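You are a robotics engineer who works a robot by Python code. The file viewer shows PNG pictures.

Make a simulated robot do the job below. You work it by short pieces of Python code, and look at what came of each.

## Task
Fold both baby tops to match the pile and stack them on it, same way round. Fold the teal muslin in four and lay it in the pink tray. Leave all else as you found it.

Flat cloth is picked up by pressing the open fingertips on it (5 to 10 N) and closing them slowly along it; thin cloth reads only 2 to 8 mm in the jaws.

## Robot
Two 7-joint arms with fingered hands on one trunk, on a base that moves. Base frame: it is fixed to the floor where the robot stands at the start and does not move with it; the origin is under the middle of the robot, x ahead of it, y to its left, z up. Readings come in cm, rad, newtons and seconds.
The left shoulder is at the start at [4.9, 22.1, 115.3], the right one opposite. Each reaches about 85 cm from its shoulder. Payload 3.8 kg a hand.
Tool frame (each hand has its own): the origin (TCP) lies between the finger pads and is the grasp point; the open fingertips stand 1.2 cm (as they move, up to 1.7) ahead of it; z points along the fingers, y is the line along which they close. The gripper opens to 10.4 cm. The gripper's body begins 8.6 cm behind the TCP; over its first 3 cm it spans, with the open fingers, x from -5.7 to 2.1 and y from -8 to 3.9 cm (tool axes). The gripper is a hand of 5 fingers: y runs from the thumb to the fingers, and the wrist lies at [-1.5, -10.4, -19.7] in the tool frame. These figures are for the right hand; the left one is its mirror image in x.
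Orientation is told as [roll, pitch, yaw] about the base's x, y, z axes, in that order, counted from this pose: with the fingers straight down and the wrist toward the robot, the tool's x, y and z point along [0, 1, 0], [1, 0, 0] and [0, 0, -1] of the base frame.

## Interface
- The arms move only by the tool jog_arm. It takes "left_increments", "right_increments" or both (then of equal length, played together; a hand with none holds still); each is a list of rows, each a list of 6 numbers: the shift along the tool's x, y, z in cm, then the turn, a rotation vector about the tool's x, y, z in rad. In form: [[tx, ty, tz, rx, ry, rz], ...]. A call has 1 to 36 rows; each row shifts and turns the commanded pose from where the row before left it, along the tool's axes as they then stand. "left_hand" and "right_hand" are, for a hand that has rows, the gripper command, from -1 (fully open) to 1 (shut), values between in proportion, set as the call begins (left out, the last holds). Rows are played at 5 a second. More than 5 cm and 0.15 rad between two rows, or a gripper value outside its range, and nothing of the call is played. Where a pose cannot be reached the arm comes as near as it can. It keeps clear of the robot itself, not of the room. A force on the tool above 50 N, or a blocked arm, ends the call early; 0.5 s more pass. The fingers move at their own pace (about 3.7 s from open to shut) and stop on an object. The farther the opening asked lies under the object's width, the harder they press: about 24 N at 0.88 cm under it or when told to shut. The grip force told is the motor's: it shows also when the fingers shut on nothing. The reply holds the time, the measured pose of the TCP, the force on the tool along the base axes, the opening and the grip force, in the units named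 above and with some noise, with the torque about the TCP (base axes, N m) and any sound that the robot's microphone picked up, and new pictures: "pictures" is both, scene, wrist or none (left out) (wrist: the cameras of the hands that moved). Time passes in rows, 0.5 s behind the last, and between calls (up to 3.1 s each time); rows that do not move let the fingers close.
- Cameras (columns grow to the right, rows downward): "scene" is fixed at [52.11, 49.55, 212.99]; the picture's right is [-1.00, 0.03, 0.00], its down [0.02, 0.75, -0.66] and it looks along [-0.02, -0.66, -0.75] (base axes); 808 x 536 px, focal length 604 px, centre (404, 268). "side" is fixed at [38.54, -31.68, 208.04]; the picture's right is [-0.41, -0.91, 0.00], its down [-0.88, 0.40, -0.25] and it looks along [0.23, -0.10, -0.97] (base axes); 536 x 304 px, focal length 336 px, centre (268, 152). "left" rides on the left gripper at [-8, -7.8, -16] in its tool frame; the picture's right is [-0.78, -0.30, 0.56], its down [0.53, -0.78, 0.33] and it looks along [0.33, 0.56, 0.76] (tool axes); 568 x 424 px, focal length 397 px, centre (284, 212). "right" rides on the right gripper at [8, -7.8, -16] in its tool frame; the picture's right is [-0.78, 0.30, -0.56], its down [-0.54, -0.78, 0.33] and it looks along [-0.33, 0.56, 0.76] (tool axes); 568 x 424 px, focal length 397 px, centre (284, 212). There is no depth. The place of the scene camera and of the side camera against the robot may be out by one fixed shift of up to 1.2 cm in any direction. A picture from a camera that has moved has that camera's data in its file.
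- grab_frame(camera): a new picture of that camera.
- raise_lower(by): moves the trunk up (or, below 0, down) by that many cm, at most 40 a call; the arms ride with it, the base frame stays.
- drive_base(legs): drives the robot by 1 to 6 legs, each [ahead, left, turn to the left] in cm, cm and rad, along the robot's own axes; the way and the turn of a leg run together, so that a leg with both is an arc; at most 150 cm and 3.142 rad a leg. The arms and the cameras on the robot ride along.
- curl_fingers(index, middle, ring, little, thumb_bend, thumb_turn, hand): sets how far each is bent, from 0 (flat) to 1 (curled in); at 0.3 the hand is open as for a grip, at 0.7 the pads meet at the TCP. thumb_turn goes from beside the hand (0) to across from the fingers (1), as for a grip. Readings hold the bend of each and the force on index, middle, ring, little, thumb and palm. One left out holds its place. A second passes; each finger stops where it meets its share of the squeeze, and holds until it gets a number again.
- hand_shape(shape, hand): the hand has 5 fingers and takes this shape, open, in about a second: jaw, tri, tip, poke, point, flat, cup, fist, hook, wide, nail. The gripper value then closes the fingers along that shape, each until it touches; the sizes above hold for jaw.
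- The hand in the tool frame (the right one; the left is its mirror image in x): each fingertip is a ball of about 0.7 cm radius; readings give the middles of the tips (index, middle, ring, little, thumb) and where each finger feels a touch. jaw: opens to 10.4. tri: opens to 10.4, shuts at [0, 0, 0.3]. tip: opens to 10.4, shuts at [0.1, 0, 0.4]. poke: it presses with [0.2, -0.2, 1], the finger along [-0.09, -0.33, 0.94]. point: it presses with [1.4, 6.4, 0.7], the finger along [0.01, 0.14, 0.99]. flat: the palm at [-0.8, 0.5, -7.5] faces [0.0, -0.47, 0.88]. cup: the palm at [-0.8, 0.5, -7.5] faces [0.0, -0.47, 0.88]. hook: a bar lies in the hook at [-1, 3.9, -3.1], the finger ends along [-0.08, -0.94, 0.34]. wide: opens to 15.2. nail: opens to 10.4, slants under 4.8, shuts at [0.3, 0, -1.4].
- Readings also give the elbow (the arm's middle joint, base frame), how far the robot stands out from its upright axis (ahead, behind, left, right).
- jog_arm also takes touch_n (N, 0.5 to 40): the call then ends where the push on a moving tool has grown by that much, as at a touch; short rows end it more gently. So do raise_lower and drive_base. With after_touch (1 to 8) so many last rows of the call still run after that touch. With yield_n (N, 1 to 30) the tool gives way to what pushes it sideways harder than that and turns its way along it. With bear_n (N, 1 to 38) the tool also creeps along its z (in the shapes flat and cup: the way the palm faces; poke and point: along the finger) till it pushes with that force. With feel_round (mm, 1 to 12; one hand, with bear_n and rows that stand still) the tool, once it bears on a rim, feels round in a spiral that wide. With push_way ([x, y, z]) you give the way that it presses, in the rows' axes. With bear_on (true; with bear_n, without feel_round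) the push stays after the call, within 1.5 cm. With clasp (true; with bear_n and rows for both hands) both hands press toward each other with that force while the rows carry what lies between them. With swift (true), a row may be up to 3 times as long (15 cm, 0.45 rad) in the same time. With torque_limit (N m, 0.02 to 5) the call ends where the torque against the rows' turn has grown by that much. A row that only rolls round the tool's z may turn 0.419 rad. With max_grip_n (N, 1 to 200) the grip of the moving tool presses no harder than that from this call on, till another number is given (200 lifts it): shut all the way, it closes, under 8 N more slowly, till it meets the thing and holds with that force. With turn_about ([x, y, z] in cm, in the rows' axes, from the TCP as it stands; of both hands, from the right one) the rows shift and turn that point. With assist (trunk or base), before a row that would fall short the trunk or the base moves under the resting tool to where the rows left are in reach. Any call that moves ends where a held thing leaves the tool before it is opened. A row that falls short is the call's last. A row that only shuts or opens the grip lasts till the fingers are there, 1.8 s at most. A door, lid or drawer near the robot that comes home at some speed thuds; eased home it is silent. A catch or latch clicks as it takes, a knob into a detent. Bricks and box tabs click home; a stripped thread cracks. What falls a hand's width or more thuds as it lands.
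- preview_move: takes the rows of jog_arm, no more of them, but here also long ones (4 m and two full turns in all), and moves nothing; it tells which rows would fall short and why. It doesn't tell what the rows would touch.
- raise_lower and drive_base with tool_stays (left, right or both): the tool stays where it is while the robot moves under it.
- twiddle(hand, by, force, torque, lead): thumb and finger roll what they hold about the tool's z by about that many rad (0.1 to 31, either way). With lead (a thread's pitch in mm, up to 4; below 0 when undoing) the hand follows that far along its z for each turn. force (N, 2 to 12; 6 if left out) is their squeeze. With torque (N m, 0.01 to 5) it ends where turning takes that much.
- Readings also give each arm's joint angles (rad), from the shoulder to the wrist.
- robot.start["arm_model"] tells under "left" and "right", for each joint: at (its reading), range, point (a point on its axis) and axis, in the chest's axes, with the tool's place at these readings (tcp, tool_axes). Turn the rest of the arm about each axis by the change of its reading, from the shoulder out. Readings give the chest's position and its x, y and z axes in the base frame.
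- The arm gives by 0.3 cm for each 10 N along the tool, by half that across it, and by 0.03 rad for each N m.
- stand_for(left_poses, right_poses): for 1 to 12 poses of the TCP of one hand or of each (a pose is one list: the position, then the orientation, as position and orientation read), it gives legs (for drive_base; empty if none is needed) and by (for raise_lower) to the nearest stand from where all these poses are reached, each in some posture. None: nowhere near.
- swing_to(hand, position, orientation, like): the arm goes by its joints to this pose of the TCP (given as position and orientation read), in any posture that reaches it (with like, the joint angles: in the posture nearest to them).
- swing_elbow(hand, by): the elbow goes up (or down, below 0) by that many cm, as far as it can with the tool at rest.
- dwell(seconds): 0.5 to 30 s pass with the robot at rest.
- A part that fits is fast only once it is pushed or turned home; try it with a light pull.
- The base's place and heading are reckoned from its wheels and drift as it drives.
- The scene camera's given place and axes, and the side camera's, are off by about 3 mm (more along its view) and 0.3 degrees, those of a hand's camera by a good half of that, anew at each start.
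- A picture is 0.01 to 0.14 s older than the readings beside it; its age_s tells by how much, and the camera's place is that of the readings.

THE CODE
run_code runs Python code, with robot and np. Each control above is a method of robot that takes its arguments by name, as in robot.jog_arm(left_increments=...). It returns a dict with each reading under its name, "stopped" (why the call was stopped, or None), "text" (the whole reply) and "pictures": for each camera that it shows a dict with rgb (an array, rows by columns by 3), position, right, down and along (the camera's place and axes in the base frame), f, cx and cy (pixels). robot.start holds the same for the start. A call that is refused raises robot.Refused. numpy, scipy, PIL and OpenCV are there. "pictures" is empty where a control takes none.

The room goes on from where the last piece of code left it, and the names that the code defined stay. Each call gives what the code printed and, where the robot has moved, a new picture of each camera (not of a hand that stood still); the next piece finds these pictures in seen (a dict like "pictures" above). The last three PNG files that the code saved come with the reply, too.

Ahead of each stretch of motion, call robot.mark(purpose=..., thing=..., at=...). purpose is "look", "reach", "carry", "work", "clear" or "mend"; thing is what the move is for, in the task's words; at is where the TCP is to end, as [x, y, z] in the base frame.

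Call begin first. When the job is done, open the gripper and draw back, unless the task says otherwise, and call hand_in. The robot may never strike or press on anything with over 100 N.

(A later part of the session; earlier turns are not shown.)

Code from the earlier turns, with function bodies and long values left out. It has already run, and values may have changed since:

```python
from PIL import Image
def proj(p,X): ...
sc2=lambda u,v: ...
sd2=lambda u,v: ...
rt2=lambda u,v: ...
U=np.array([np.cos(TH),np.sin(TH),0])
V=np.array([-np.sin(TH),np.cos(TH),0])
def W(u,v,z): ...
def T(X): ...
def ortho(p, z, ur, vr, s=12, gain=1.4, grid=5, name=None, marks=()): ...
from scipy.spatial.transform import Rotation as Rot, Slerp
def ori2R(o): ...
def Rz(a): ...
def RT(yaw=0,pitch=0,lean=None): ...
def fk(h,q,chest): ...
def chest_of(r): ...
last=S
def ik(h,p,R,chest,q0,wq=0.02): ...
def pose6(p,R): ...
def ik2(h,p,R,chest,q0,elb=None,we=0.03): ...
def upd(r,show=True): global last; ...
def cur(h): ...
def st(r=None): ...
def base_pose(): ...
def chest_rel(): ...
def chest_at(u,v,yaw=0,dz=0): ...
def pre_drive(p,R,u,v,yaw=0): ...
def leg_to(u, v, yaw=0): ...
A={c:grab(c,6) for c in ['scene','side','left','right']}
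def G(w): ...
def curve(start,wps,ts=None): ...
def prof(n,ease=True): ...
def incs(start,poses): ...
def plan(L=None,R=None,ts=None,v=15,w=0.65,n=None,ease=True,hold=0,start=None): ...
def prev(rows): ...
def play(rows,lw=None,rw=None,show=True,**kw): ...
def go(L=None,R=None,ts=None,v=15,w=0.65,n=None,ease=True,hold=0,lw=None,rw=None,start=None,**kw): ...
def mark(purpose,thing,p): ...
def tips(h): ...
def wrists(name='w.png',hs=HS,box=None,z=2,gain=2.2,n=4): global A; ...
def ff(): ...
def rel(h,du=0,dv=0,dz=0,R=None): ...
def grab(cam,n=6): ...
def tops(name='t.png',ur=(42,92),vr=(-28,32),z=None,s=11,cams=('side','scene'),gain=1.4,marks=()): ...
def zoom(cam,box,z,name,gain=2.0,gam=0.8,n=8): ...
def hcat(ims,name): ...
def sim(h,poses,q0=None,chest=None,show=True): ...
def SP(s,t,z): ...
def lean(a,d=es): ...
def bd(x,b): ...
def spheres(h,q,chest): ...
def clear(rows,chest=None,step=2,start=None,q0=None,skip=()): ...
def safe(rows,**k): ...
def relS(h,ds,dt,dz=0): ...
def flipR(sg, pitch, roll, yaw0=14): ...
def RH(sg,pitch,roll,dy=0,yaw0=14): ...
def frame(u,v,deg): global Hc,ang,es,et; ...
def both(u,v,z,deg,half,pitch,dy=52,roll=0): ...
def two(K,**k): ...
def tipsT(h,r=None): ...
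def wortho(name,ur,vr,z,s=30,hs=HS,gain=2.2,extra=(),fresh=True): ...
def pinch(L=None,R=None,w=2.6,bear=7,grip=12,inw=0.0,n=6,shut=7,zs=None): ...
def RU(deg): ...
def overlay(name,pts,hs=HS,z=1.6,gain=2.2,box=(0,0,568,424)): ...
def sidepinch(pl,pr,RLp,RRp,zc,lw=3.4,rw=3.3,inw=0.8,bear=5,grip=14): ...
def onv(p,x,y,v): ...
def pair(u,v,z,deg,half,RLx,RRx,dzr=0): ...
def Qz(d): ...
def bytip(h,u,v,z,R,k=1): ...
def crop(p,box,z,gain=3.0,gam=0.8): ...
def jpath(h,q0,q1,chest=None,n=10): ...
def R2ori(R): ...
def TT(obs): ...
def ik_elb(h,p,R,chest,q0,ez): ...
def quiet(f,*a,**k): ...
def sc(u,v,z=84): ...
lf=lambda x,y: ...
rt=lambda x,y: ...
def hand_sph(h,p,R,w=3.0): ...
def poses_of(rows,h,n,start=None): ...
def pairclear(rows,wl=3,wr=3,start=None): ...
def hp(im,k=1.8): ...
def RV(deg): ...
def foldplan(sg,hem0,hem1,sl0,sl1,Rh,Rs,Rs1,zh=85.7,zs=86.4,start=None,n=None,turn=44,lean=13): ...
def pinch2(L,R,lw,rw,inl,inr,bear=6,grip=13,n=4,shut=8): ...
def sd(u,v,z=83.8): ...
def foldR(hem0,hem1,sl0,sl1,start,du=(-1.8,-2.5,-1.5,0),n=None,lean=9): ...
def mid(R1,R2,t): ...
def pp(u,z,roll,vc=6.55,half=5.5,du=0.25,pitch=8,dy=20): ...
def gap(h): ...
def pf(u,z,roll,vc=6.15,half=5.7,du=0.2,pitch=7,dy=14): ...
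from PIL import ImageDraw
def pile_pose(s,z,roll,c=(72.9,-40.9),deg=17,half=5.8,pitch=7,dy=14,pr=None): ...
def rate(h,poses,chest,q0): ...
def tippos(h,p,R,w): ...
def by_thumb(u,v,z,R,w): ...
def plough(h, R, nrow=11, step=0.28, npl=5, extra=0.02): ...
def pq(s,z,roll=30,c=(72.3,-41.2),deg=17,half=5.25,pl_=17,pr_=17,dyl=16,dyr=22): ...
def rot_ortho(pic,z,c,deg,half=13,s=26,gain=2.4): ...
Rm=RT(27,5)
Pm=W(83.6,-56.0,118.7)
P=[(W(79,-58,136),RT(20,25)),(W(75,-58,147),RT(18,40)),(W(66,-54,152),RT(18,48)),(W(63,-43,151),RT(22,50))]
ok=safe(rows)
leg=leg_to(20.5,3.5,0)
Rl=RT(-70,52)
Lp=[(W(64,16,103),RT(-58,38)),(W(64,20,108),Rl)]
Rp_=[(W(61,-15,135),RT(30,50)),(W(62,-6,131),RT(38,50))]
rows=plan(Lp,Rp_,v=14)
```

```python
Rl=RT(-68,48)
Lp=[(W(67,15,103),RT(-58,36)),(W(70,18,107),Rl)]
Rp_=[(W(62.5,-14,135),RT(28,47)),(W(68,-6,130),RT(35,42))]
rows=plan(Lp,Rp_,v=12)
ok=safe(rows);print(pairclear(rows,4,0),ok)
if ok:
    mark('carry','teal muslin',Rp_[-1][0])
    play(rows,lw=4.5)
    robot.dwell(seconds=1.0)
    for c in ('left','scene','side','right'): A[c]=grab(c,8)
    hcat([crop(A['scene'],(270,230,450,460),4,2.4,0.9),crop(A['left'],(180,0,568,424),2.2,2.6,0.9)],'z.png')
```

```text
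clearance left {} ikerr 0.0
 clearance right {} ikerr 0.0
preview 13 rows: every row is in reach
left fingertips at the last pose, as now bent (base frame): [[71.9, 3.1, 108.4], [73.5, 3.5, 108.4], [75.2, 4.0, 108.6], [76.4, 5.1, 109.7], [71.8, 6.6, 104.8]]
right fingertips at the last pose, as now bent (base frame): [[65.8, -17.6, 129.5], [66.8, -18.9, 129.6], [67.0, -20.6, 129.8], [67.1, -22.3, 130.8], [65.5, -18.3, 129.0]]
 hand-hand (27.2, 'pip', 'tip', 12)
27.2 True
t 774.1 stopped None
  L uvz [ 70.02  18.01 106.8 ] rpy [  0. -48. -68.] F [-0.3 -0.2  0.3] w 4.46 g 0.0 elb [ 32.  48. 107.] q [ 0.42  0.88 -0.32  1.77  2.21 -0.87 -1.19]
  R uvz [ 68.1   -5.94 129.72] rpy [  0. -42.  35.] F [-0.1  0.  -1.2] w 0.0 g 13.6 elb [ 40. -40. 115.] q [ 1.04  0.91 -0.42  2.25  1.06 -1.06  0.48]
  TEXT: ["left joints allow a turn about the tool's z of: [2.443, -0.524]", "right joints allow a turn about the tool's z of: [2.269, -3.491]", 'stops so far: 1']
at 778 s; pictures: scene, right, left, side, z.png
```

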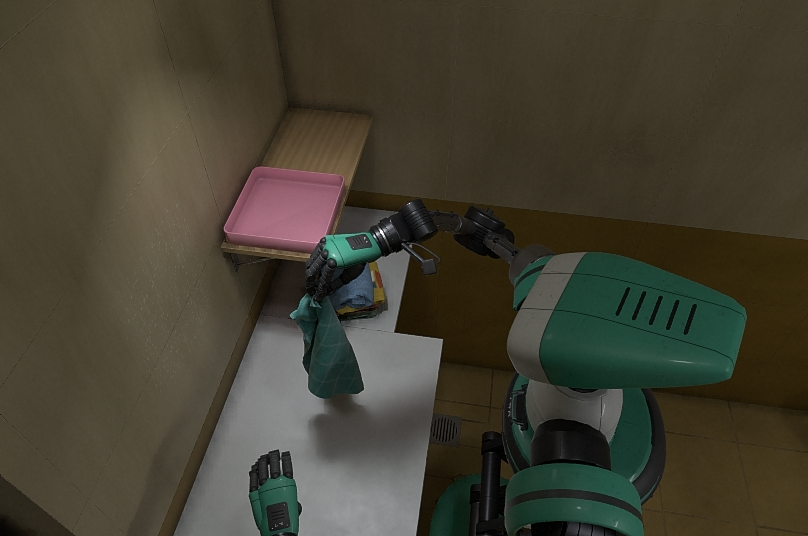

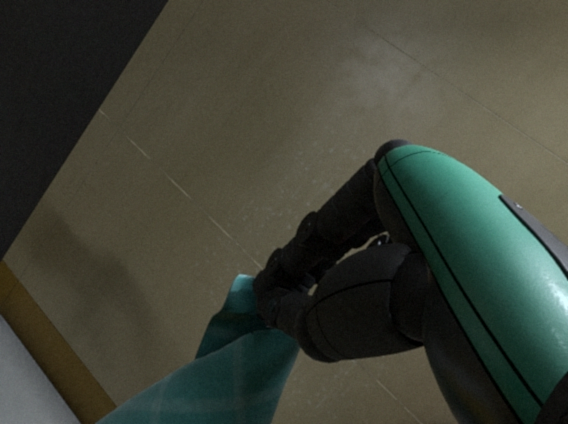

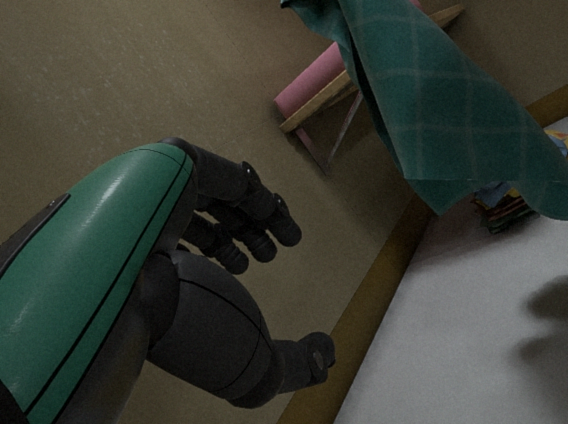

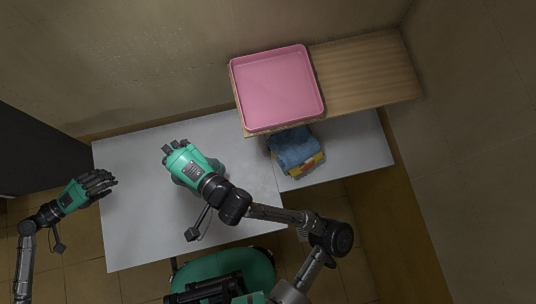

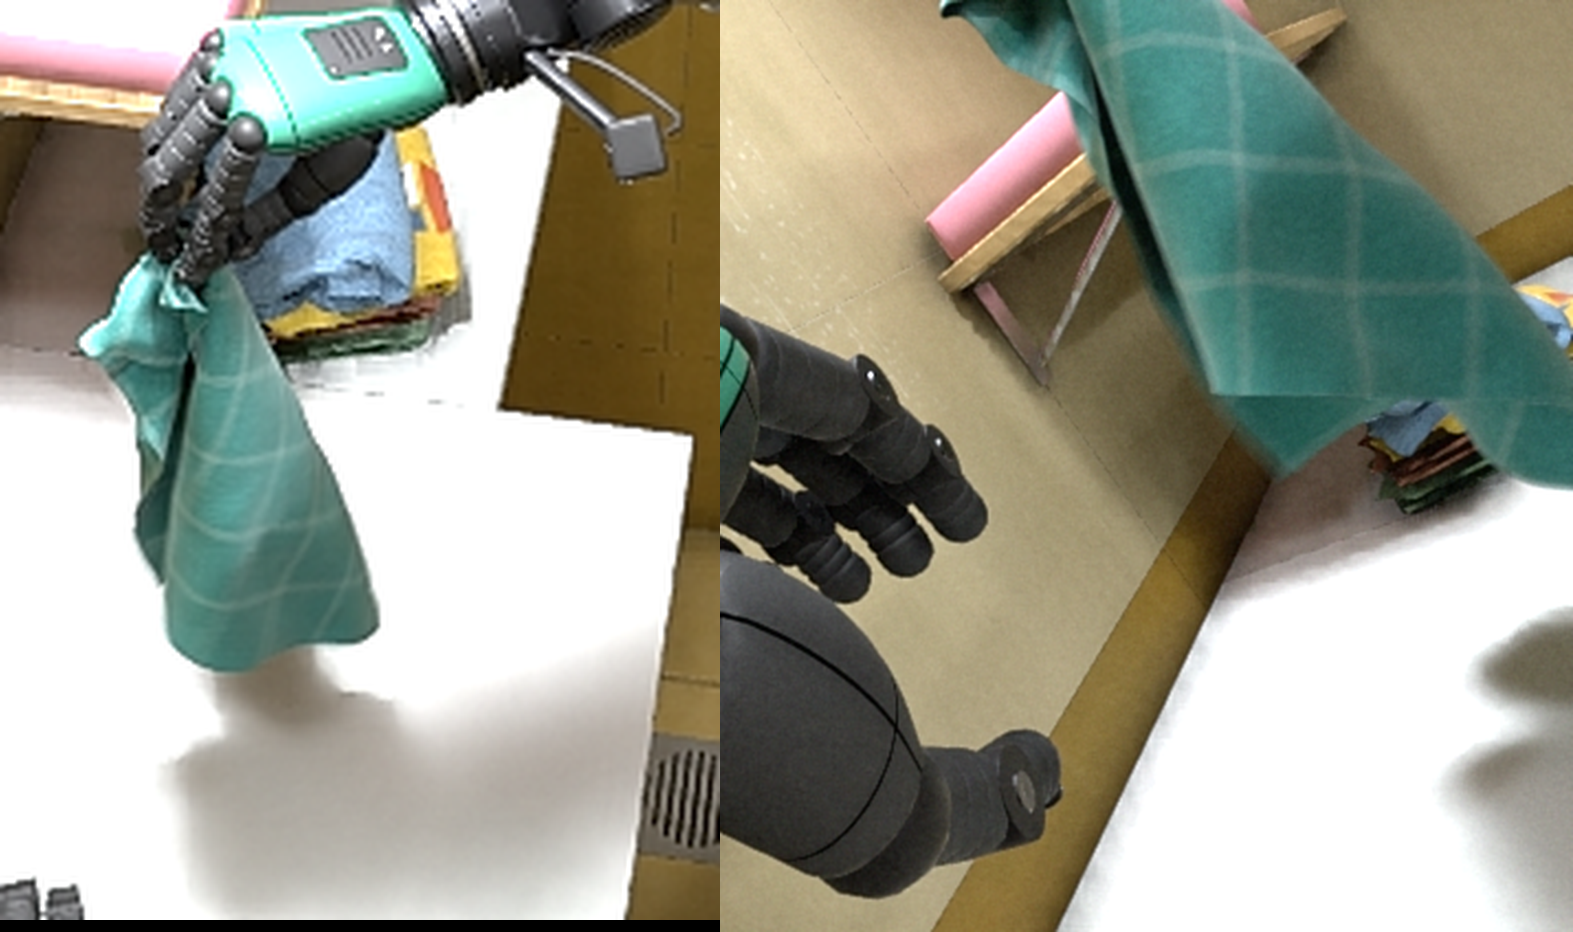

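```python
import cv2
def upright(pic,target,fov=(40,56),s=16,gain=2.6,gam=0.85):
    o=np.array(pic['position']);a=np.array(target)-o;a/=np.linalg.norm(a);rt=np.cross(a,[0,0,1.]);rt/=np.linalg.norm(rt);dn=np.cross(a,rt)
    wx,wy=int(fov[0]*s),int(fov[1]*s);f=wx/2/np.tan(np.radians(fov[0]/2))
    xx,yy=np.meshgrid(np.arange(wx)-wx/2,np.arange(wy)-wy/2)
    X=a*f+xx[...,None]*rt+yy[...,None]*dn
    zz=X@np.array(pic['along']);x=pic['cx']+pic['f']*(X@np.array(pic['right']))/zz;y=pic['cy']+pic['f']*(X@np.array(pic['down']))/zz
    im=cv2.remap(np.array(pic['rgb'],np.float32),(x-0.5).astype(np.float32),(y-0.5).astype(np.float32),cv2.INTER_CUBIC)
    vp=dict(position=o,along=a,right=rt,down=dn,f=f,cx=wx/2,cy=wy/2)
    return Image.fromarray((255*np.clip(im*gain/255,0,1)**gam).astype(np.uint8)),vp
for c in ('left','scene','side','right'): A[c]=grab(c,10)
i1,v1=upright(A['left'],W(68,-6,110),(36,56),19,3.0)
i2,v2=upright(A['scene'],W(68,-6,113),(12,15),71,2.2)
hcat([i1,i2],'z.png')
```

```text
at 779 s; pictures: z.png
```

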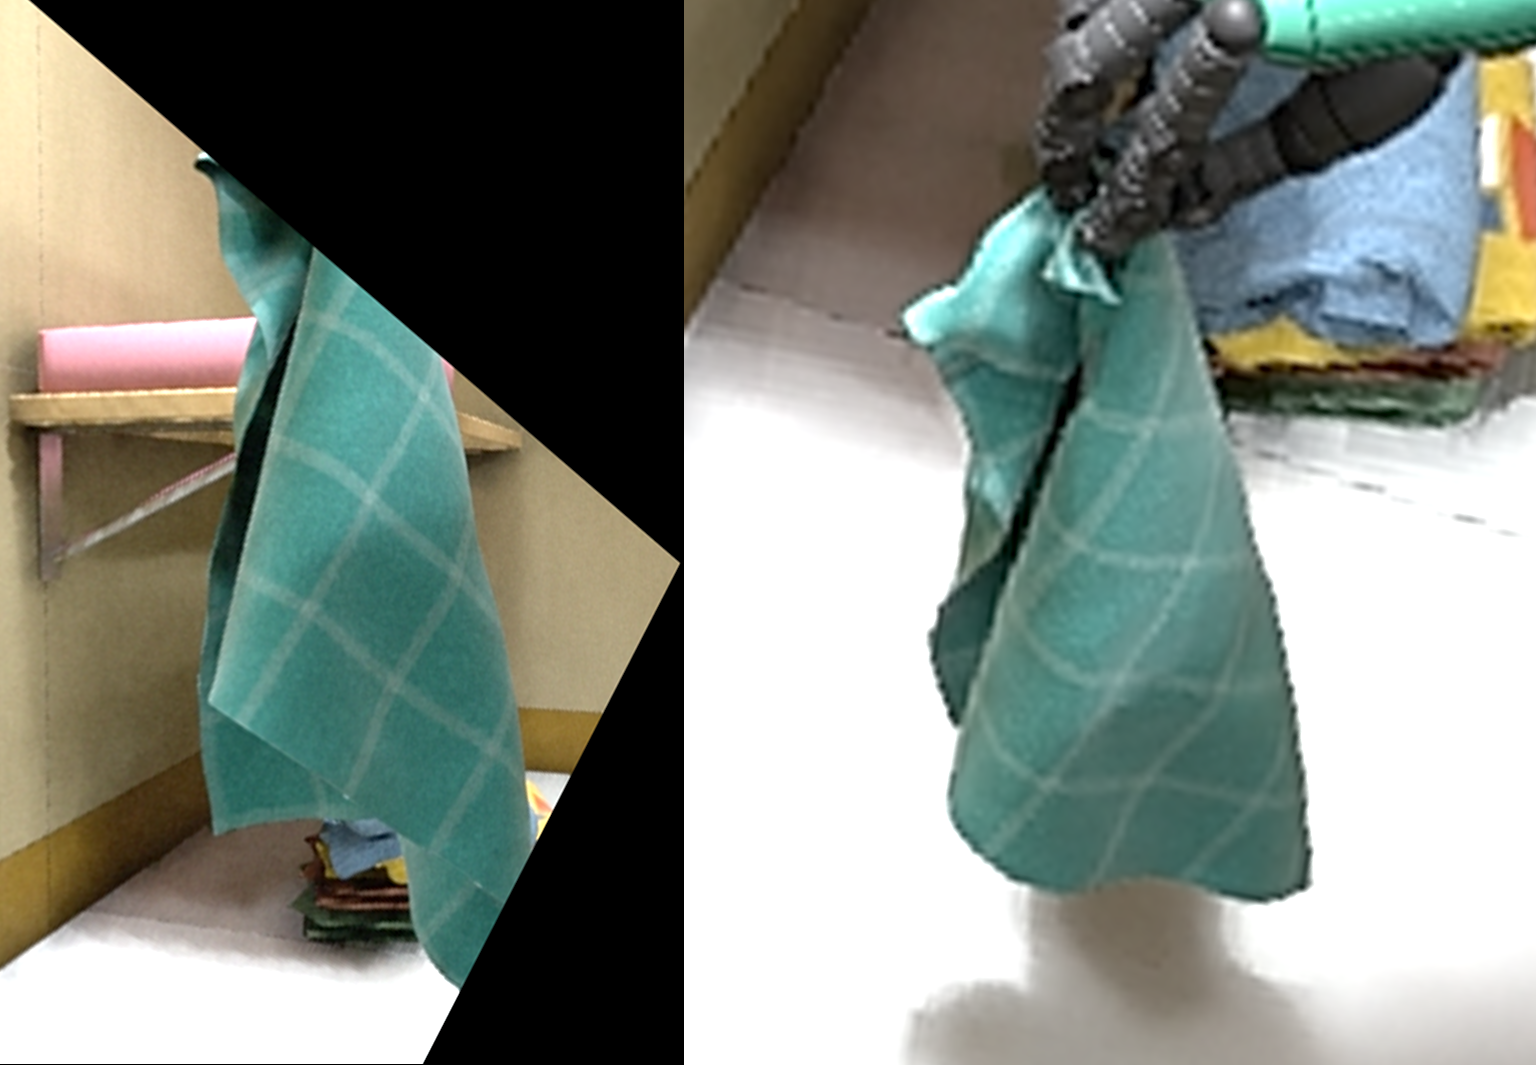

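```python
def vray(vp,x,y):
    d=vp['along']*vp['f']+(x-vp['cx'])*vp['right']+(y-vp['cy'])*vp['down'];return vp['position'],d/np.linalg.norm(d)
def vproj(vp,X):
    d=X-vp['position'];z=d@vp['along'];return np.array([vp['cx']+vp['f']*(d@vp['right'])/z,vp['cy']+vp['f']*(d@vp['down'])/z])
def vtri(*obs):
    M=np.zeros((3,3));b=np.zeros(3);Rr=[vray(*o) for o in obs]
    for o,d in Rr: Q=np.eye(3)-np.outer(d,d);M+=Q;b+=Q@o
    x=np.linalg.solve(M,b);return T(x).round(1),[round(float(np.linalg.norm(np.cross(d,x-o))),2) for o,d in Rr]
print('A',vtri((v1,197,160),(v2,905-684,322)))
for a,b in (((370,497),(1126,697)),((308,610),(1050,783)),((393,686),(1152,778)),((370,497),(1066,553)),((370,497),(1100,686)),((425,398),(1187,566)),((425,398),(1150,428))):
    print(a,b,vtri((v1,*a),(v2,b[0]-684,b[1])))
im=i2.copy();dr=ImageDraw.Draw(im)
for (x,y),col in (((215,833),'red'),((198,700),'blue'),((207,570),'magenta'),((210,702),'orange'),((370,497),'black')):
    o,d=vray(v1,x,y)
    for vv in range(4,-20,-2):
        t=(vv-T(o)[1])/(d@V);X=o+t*d;p=vproj(v2,X);dr.ellipse([p[0]-3,p[1]-3,p[0]+3,p[1]+3],fill=col);dr.text((p[0]+5,p[1]-5),str(vv),fill=col)
im.save('z.png')
o,d=vray(v1,215,833)
for vv in (-6,-8,-10,-12): print(T(o+(vv-T(o)[1])/(d@V)*d))
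```

```text
A (array([ 73.1,  -3.9, 123.3]), [0.26, 0.26])
(370, 497) (1126, 697) (array([ 65.7,  -1.7, 111.4]), [0.06, 0.06])
(308, 610) (1050, 783) (array([ 67.5,  -0.2, 107.8]), [0.19, 0.19])
(393, 686) (1152, 778) (array([ 65.3,  -3. , 105. ]), [0.09, 0.09])
(370, 497) (1066, 553) (array([ 68.2,  -6.1, 111.4]), [1.2, 1.2])
(370, 497) (1100, 686) (array([ 66.2,  -1.9, 111.4]), [0.46, 0.46])
(425, 398) (1187, 566) (array([ 64.8,  -4.6, 114.7]), [0.23, 0.23])
(425, 398) (1150, 428) (array([ 66.7,  -8.8, 115.2]), [1.08, 1.08])
[73.17 -6.   98.24]
[74.09 -8.   97.51]
[ 75.02 -10.    96.77]
[ 75.94 -12.    96.03]
at 779 s; pictures: z.png
```

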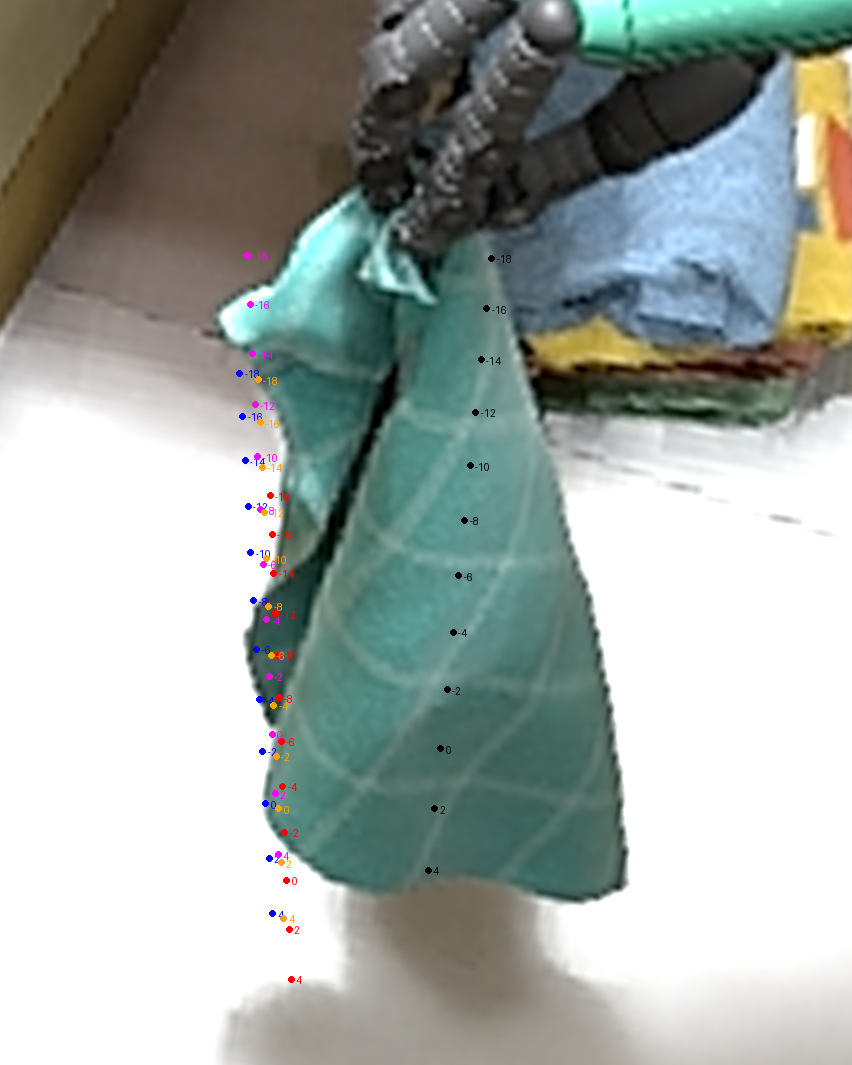

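```python
def RG(yaw,pitch,leanin,sg=-1):
    # lean the fingers sideways (toward the other hand) about the hand's heading
    a=np.radians(yaw);d=np.cos(a)*U+np.sin(a)*V
    return Rot.from_rotvec(np.radians(leanin)*sg*d).as_matrix()@RT(yaw,pitch)
Rg=RG(-28,8,60);print('z',T(Rg[:,2]),'y',T(Rg[:,1]))
Rp_=[(W(66,-5,130.5),RT(65,38)),(W(63,-3,131),RT(92,35))]
Dp=np.array([63+5.3*np.cos(np.radians(54)),-3+5.3*np.sin(np.radians(54)),99.4]);print(Dp)
Lp=[(W(70,15,105),mid(cur('left')[1],Rg,0.55)),(W(*Dp)-8*Rg[:,2]+np.array([0,0,1]),Rg)]
rows=plan(Lp,Rp_,v=12,w=0.5)
print(pairclear(rows,4,0),safe(rows));sim('left',Lp+[(W(*Dp),Rg)]);sim('right',Rp_)
```

```text
z [-0.28 -0.82 -0.5 ] y [ 0.93 -0.36  0.07]
[66.12  1.29 99.4 ]
 hand-hand (22.7, 'cam', 'tip', 16)
 clearance left {} ikerr 0.0
 clearance right {} ikerr 0.0
preview 17 rows: every row is in reach
left fingertips at the last pose, as now bent (base frame): [[70.7, -6.6, 105.0], [71.2, -5.9, 103.5], [72.0, -5.1, 102.2], [73.1, -3.7, 101.6], [65.8, -3.1, 104.1]]
right fingertips at the last pose, as now bent (base frame): [[60.9, -14.1, 130.7], [62.6, -13.9, 130.8], [64.2, -14.7, 131.0], [65.6, -15.4, 132.1], [61.5, -14.8, 130.3]]
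22.7 True
[ 70.  15. 105.] q [ 0.41  0.6  -0.18  1.75  1.7  -1.07 -0.3 ] err 0.0 elb [ 34.  42. 102.] wr [ 65.  35. 112.]
[ 68.   8. 104.] q [ 0.51  0.62 -0.42  1.8   1.57 -0.99  0.38] err 0.0 elb [ 36.  42. 103.] wr [ 64.  29. 112.]
[66.  1. 99.] q [ 0.48  0.56 -0.6   1.81  1.44 -0.82  0.42] err 0.0 elb [ 35.  40. 101.] wr [ 62.  22. 107.]
[ 66.  -5. 130.] q [ 1.09  0.82 -0.38  1.95  1.76 -1.13 -0.21] err 0.0 elb [ 42. -39. 115.] wr [ 59. -24. 140.]
[ 63.  -3. 131.] q [ 1.25  0.65 -0.46  1.67  2.09 -1.43 -0.56] err 0.0 elb [ 46. -35. 117.] wr [ 65. -23. 141.]
at 779 s; pictures: scene, side
```

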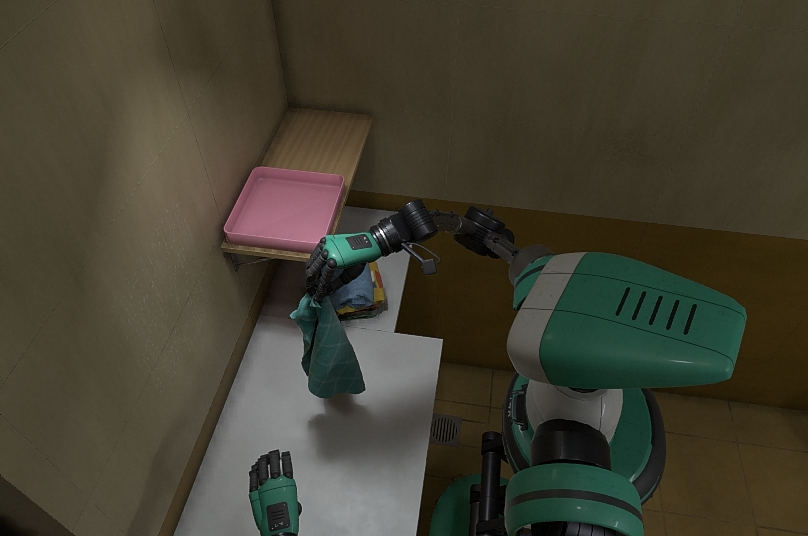

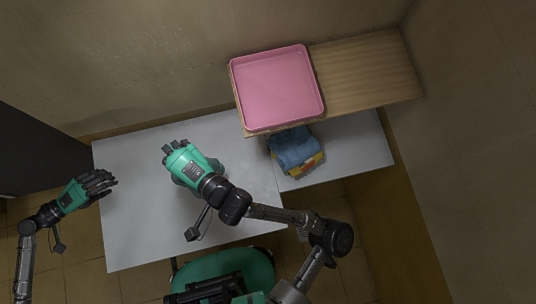

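```python
mark('reach','corner of the teal muslin',W(*Dp))
play(rows,lw=4.0)
robot.dwell(seconds=1.5)
for c in ('left','scene','side'): A[c]=grab(c,6)
i1,v1=upright(A['left'],W(63,-3,102),(52,52),19,3.0)
i2,v2=upright(A['scene'],W(63,-3,110),(12,15),66,2.2)
hcat([i1,i2],'z.png')
```

```text
t 783.1 stopped None
  L uvz [ 68.26   7.9  104.45] rpy [-60.  -4. -21.] F [-0.2 -0.2 -0.1] w 4.12 g 0.0 elb [ 38.  47. 110.] q [ 0.8   0.9  -0.86  1.8   1.9  -0.69  0.31]
  R uvz [ 62.97  -3.   131.01] rpy [ -1. -35.  92.] F [ 0.1 -0.1 -0.9] w 0.0 g 14.3 elb [ 46. -34. 116.] q [ 1.22  0.6  -0.41  1.67  2.05 -1.46 -0.54]
  TEXT: ["left joints allow a turn about the tool's z of: [1.92, -2.967]", "right joints allow a turn about the tool's z of: [3.84, -1.222]", 'stops so far: 1']
at 785 s; pictures: scene, right, left, side, z.png
```

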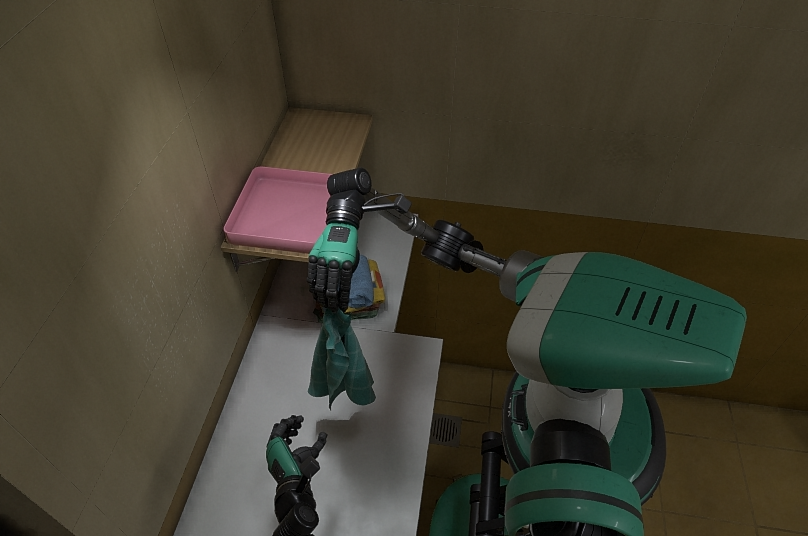

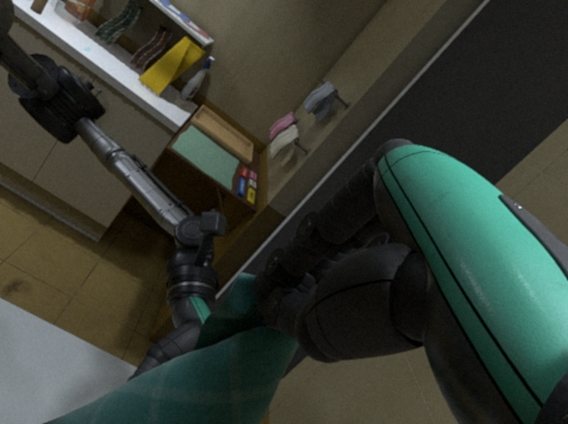

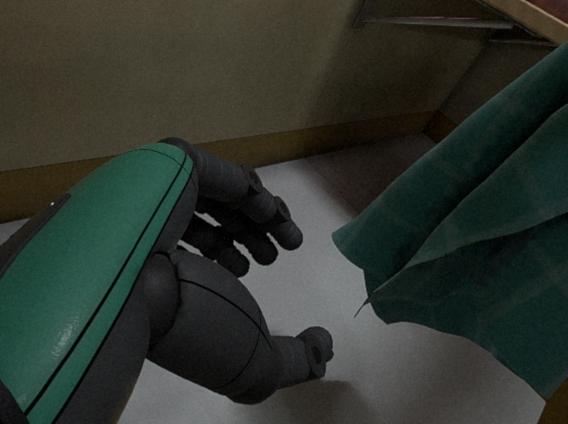

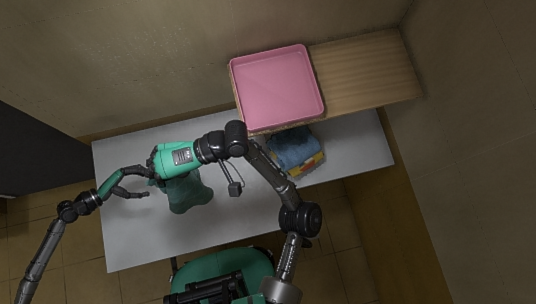

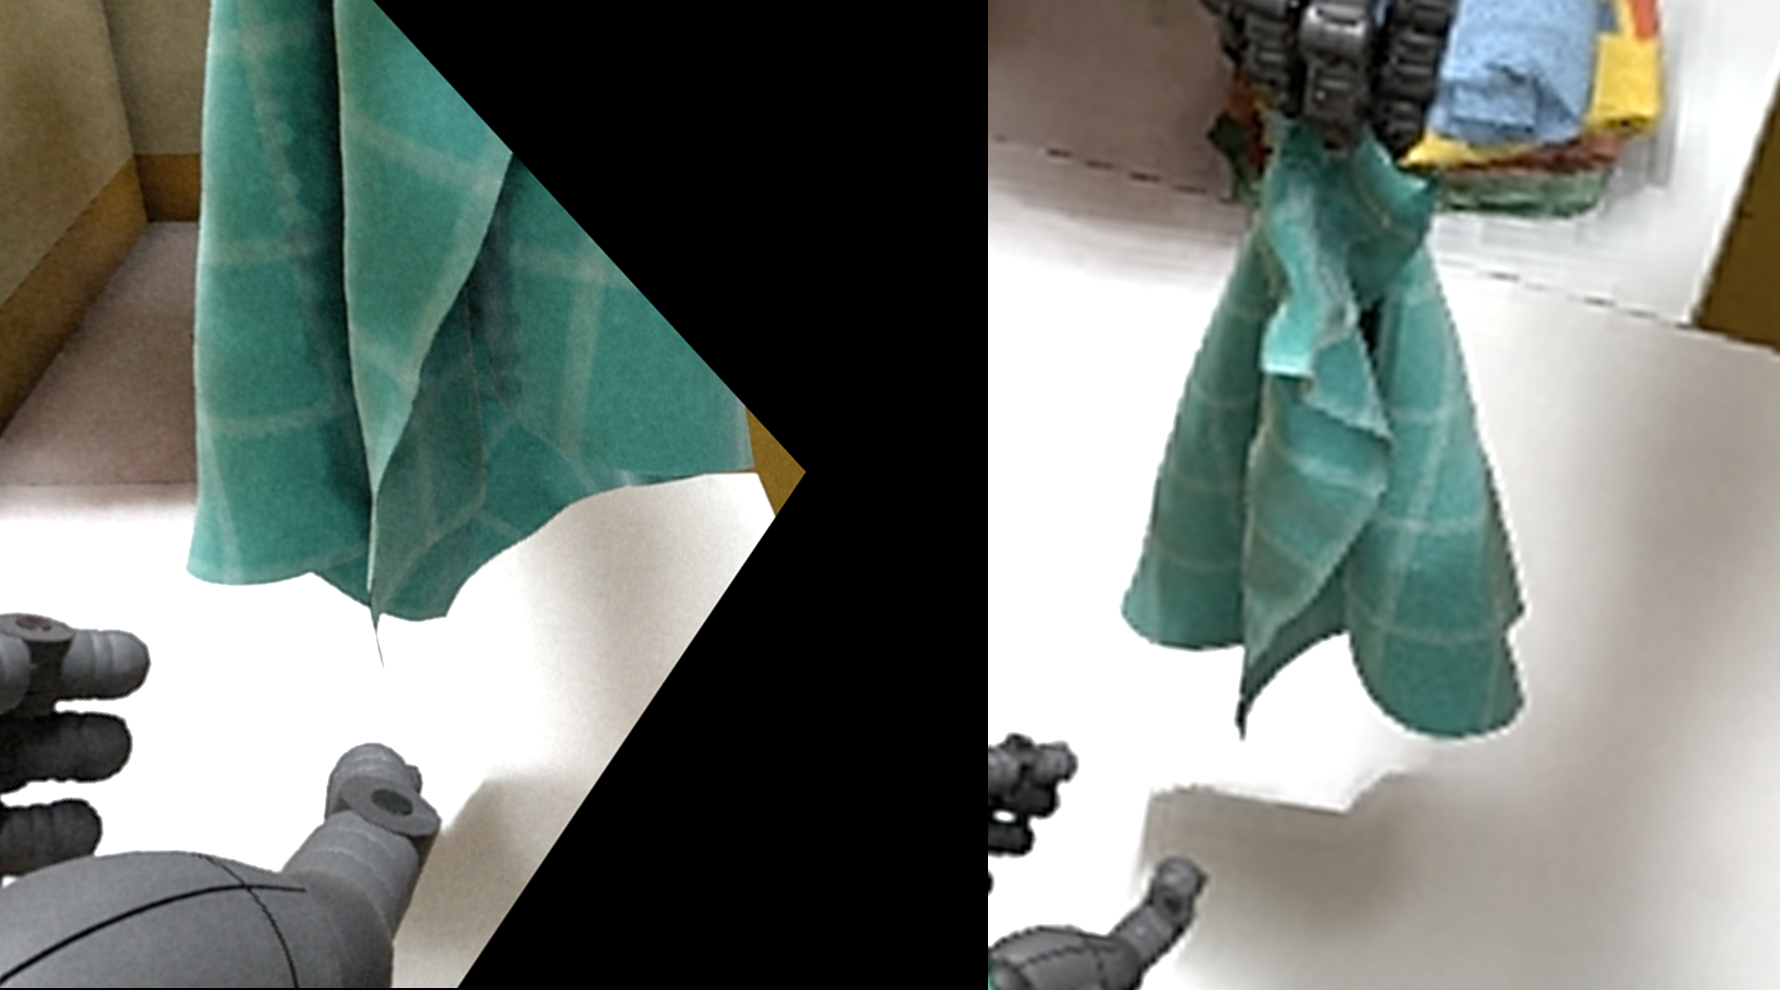

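```python
print('D',vtri((v1,384,668),(v2,1241-988,738)))
print('thumb',vtri((v1,372,785),(v2,1180-988,882)),tipsT('left')[4])
print('edge',vtri((v1,372,490),(v2,1258-988,640)),vtri((v1,372,590),(v2,1245-988,690)))
print('far lobe',vtri((v1,189,572),(v2,1123-988,610)))
tp=W(*tipsT('left')[4]);print(vproj(v1,tp),vproj(v2,tp)+[988,0])
# is it still swinging?
for i in range(4):
    q=grab('left',1);print(np.abs(q['rgb'][280:330,340:390].astype(float)-A['left']['rgb'][280:330,340:390]).mean())
```

```text
D (array([ 66.2,   2.1, 100.5]), [0.26, 0.26])
thumb (array([ 65.3,  10.5, 106.4]), [0.01, 0.01]) [ 65.58   8.68 104.05]
edge (array([ 66.1,   0.6, 104.8]), [0.1, 0.1]) (array([ 66.4,   1.2, 102.2]), [0.2, 0.2])
far lobe (array([ 71.7,  -1.4, 100.7]), [0.22, 0.22])
[370.61 787.71] [1193.65  865.09]
8.985866666666666
4.8422222222222215
7.1197333333333335
2.408533333333333
at 785 s; pictures: none, as the robot has not moved
```

```python
for c in ('left','scene'): A[c]=grab(c,12)
i1,v1=upright(A['left'],W(65,0,100),(30,30),30,3.0)
i2,v2=upright(A['scene'],W(65,2,103),(7,7),128,2.0)
tp=W(*tipsT('left')[4])
dr=ImageDraw.Draw(i2)
for t in tipsT('left'):
    p=vproj(v2,W(*t));dr.ellipse([p[0]-4,p[1]-4,p[0]+4,p[1]+4],outline='red')
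print(vproj(v2,tp))
hcat([i1,i2],'z.png')
```

```text
[267.95 733.21]
at 785 s; pictures: z.png
```

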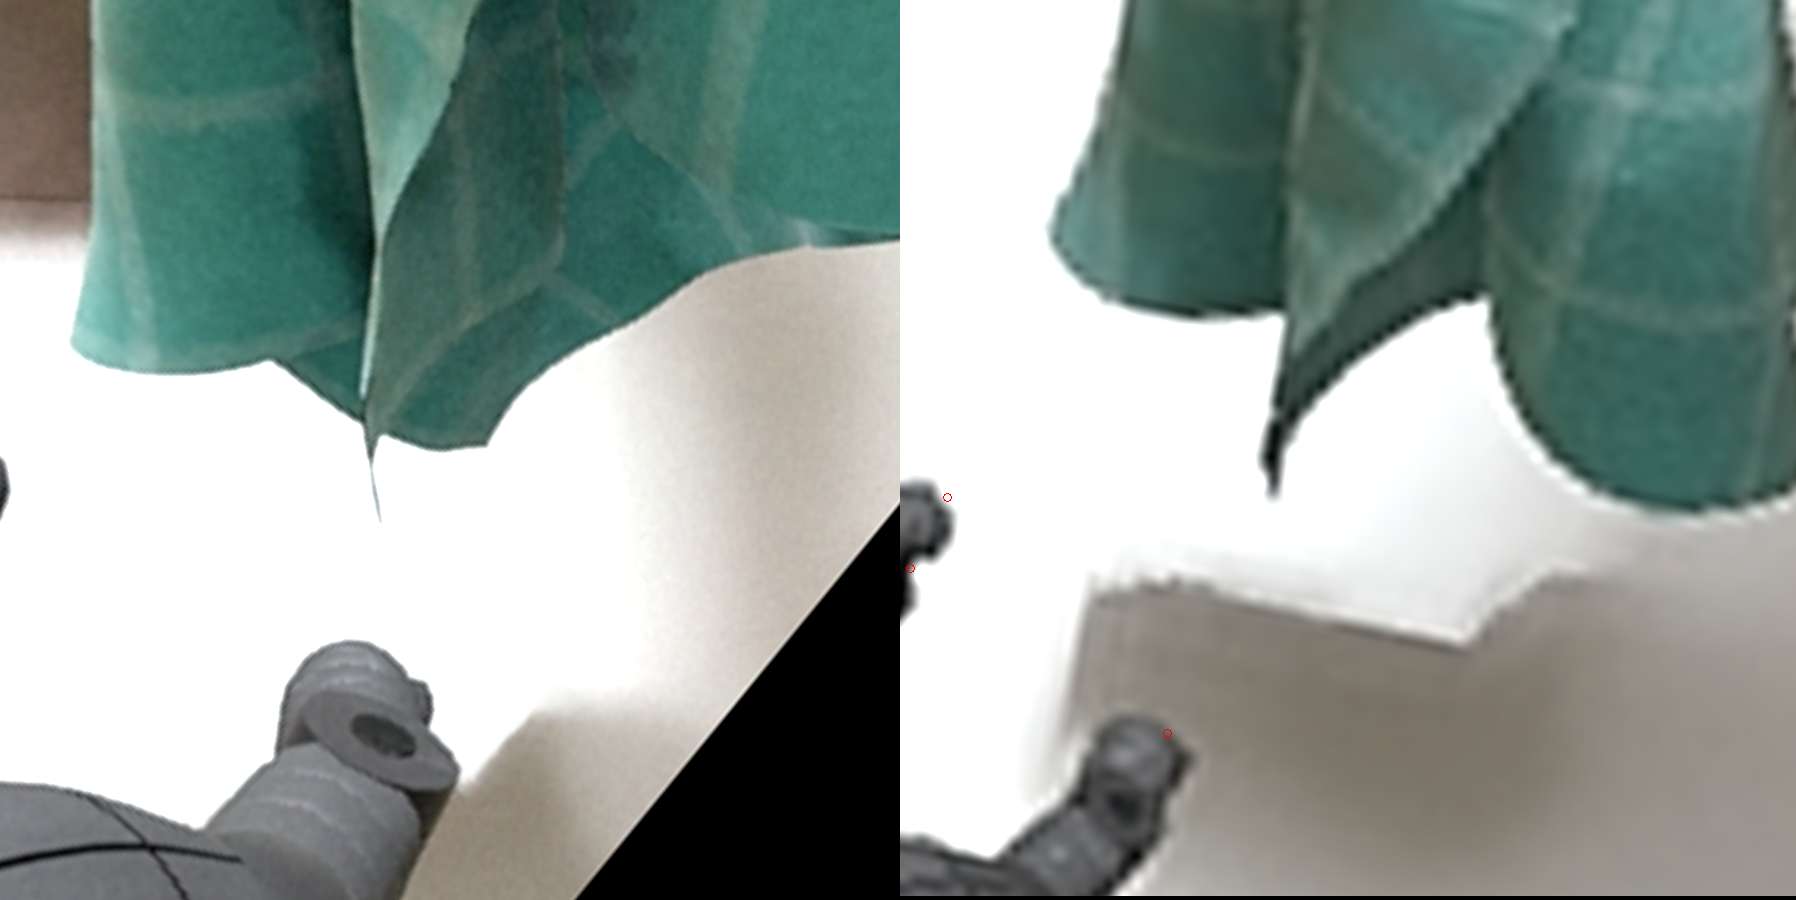

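```python
Dx,e=vtri((v1,381,522),(v2,1273-900+30,498-19));print(Dx,e)
v1a=v1
Rg=RG(-8,8,62);print(T(Rg[:,1]),T(Rg[:,2]))
G0=W(*Dx)+W(0.2,-1.3,1.7)
rows=plan([(G0-4.2*Rg[:,2],Rg)],None,v=8)
print(safe(rows))
play(rows,lw=3.8)
for c in ('left','scene'): A[c]=grab(c,8)
i1,v1=upright(A['left'],W(65,0,100),(36,36),25,3.0)
i2,v2=upright(A['scene'],W(65,2,103),(7,7),128,2.0)
dr=ImageDraw.Draw(i1)
o,d=vray(v1a,381,522)
for zz in np.arange(96,103,1.):
    X=o+(zz-o[2])/d[2]*d;p=vproj(v1,X);dr.ellipse([p[0]-3,p[1]-3,p[0]+3,p[1]+3],outline='red');dr.text((p[0]+5,p[1]),str(zz),fill='red')
hcat([i1,i2],'z.png')
```

```text
[66.2  1.  99.3] [0.1, 0.1]
[ 1.   -0.02  0.07] [ 0.02 -0.89 -0.46]
 clearance left {} ikerr 0.0
preview 5 rows: every row is in reach
left fingertips at the last pose, as now bent (base frame): [[68.4, -9.7, 103.5], [68.6, -9.0, 102.0], [69.0, -8.0, 100.6], [69.5, -6.3, 100.0], [63.1, -8.3, 102.6]]
True
t 786.0 stopped None
  L uvz [ 66.28   3.47 102.99] rpy [-62.  -4.  -1.] F [-0.2 -0.4  0.5] w 3.91 g 0.0 elb [ 35.  48. 108.] q [ 0.65  0.91 -0.91  2.11  0.77 -0.46  1.46]
  R uvz [ 62.94  -3.03 131.02] rpy [ -1. -35.  92.] F [ 0.   0.  -0.9] w 0.0 g 14.6 elb [ 47. -34. 116.] q [ 1.22  0.6  -0.41  1.67  2.05 -1.46 -0.54]
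  TEXT: ["left joints allow a turn about the tool's z of: [6.283, -2.269]", 'stops so far: 1']
at 786 s; pictures: scene, left, side, z.png
```

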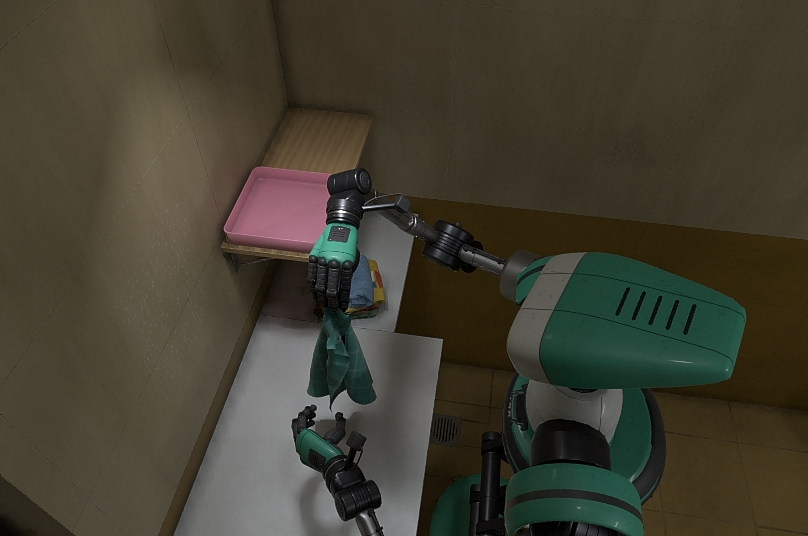

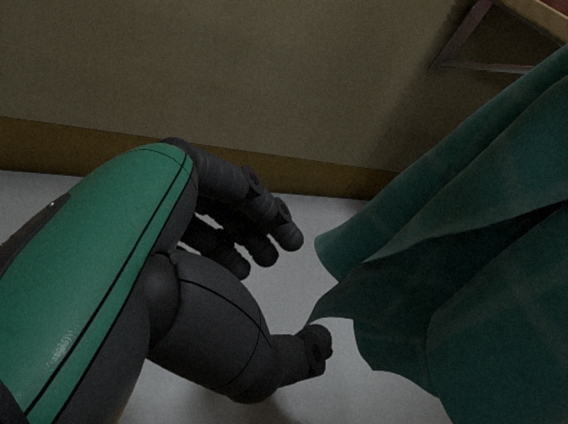

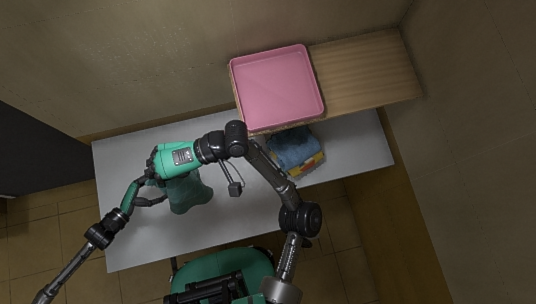

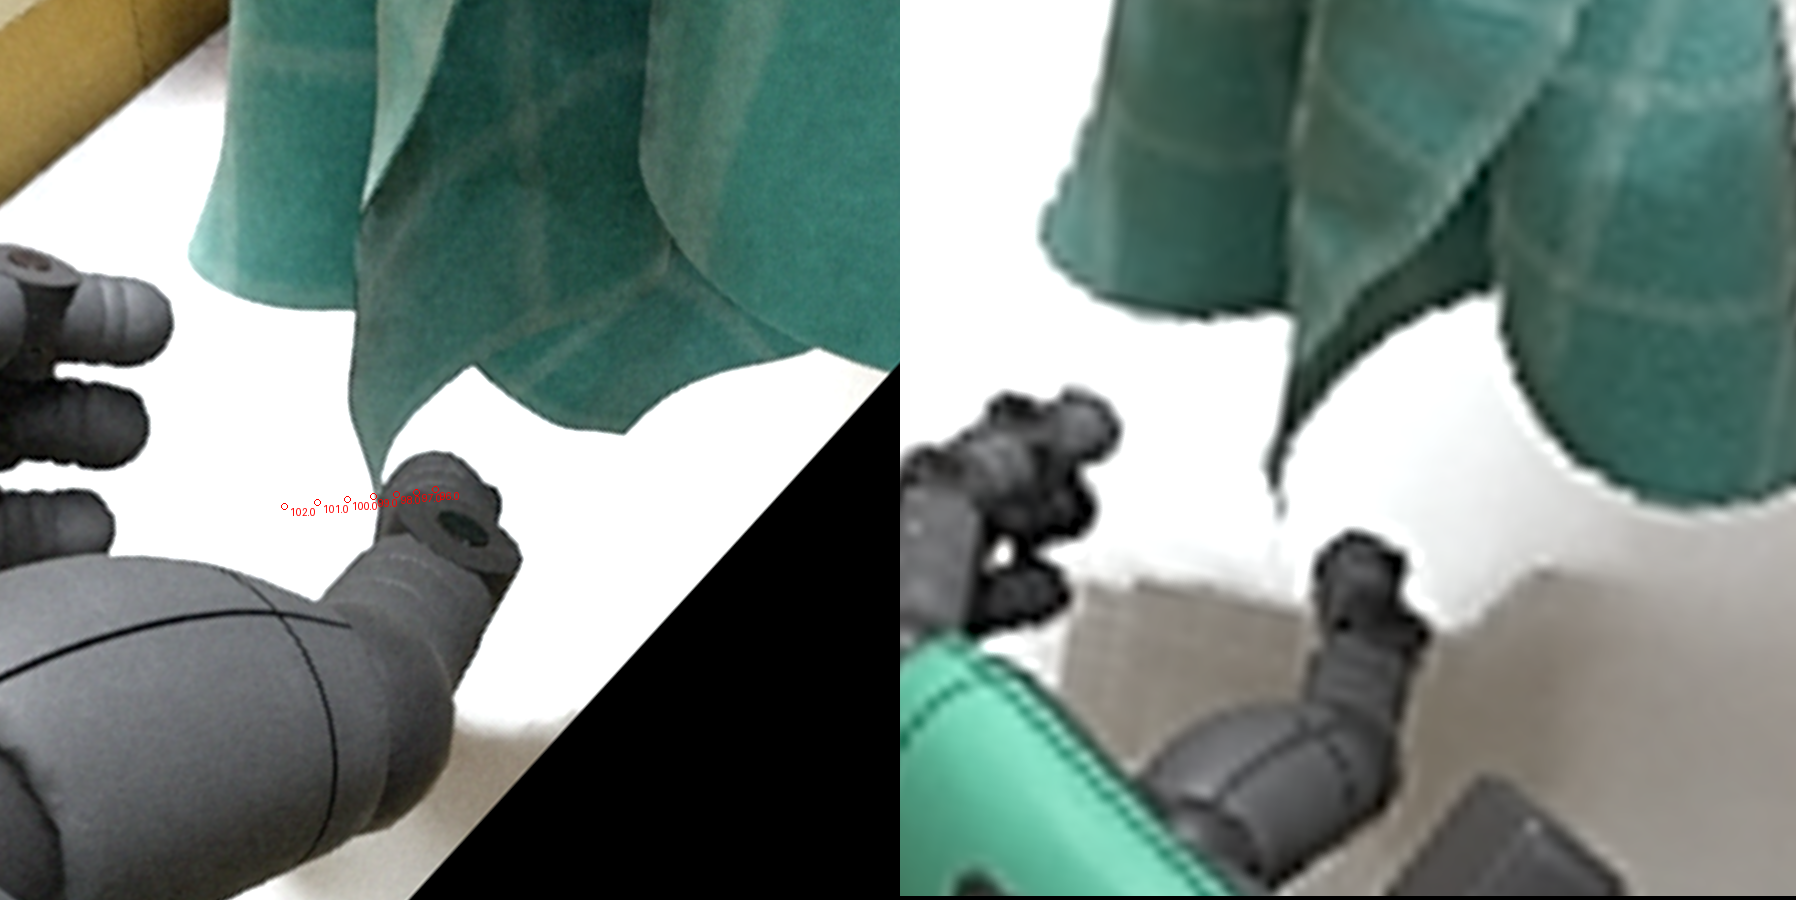

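```python
G0=W(66.2,-1.0,101.0)
rows=plan([(G0,Rg)],None,v=7)
play(rows,show=False)
play({'left':[[0.]*6]*8},lw=0,max_grip_n=14)
print(gap('left'),last['left_fingertips'])
A['left']=grab('left',8)
crop(A['left'],(180,150,480,424),3.4,3.0,0.85).save('z.png')
```

```text
t 791.2 stopped None
  L uvz [ 66.28  -1.06 100.95] rpy [-62.  -4.  -1.] F [-0.4 -0.6  0.3] w 0.0 g 14.2 elb [ 36.  44. 104.] q [ 0.59  0.72 -0.92  2.05  0.59 -0.53  1.5 ]
  R uvz [ 62.96  -3.01 131.01] rpy [ -1. -35.  92.] F [ 0.  0. -1.] w 0.0 g 14.1 elb [ 47. -34. 116.] q [ 1.22  0.6  -0.41  1.67  2.05 -1.46 -0.54]
  TEXT: ["left joints allow a turn about the tool's z of: [6.283, -2.269]", 'stops so far: 1']
(1.21, 14.2) [[-0.18, 0.42, 0.46], [1.13, 0.12, 0.3], [2.86, 0.03, -0.05], [4.29, 0.08, -1.25], [0.33, -0.79, 0.36]]
at 792 s; pictures: scene, left, side, z.png
```

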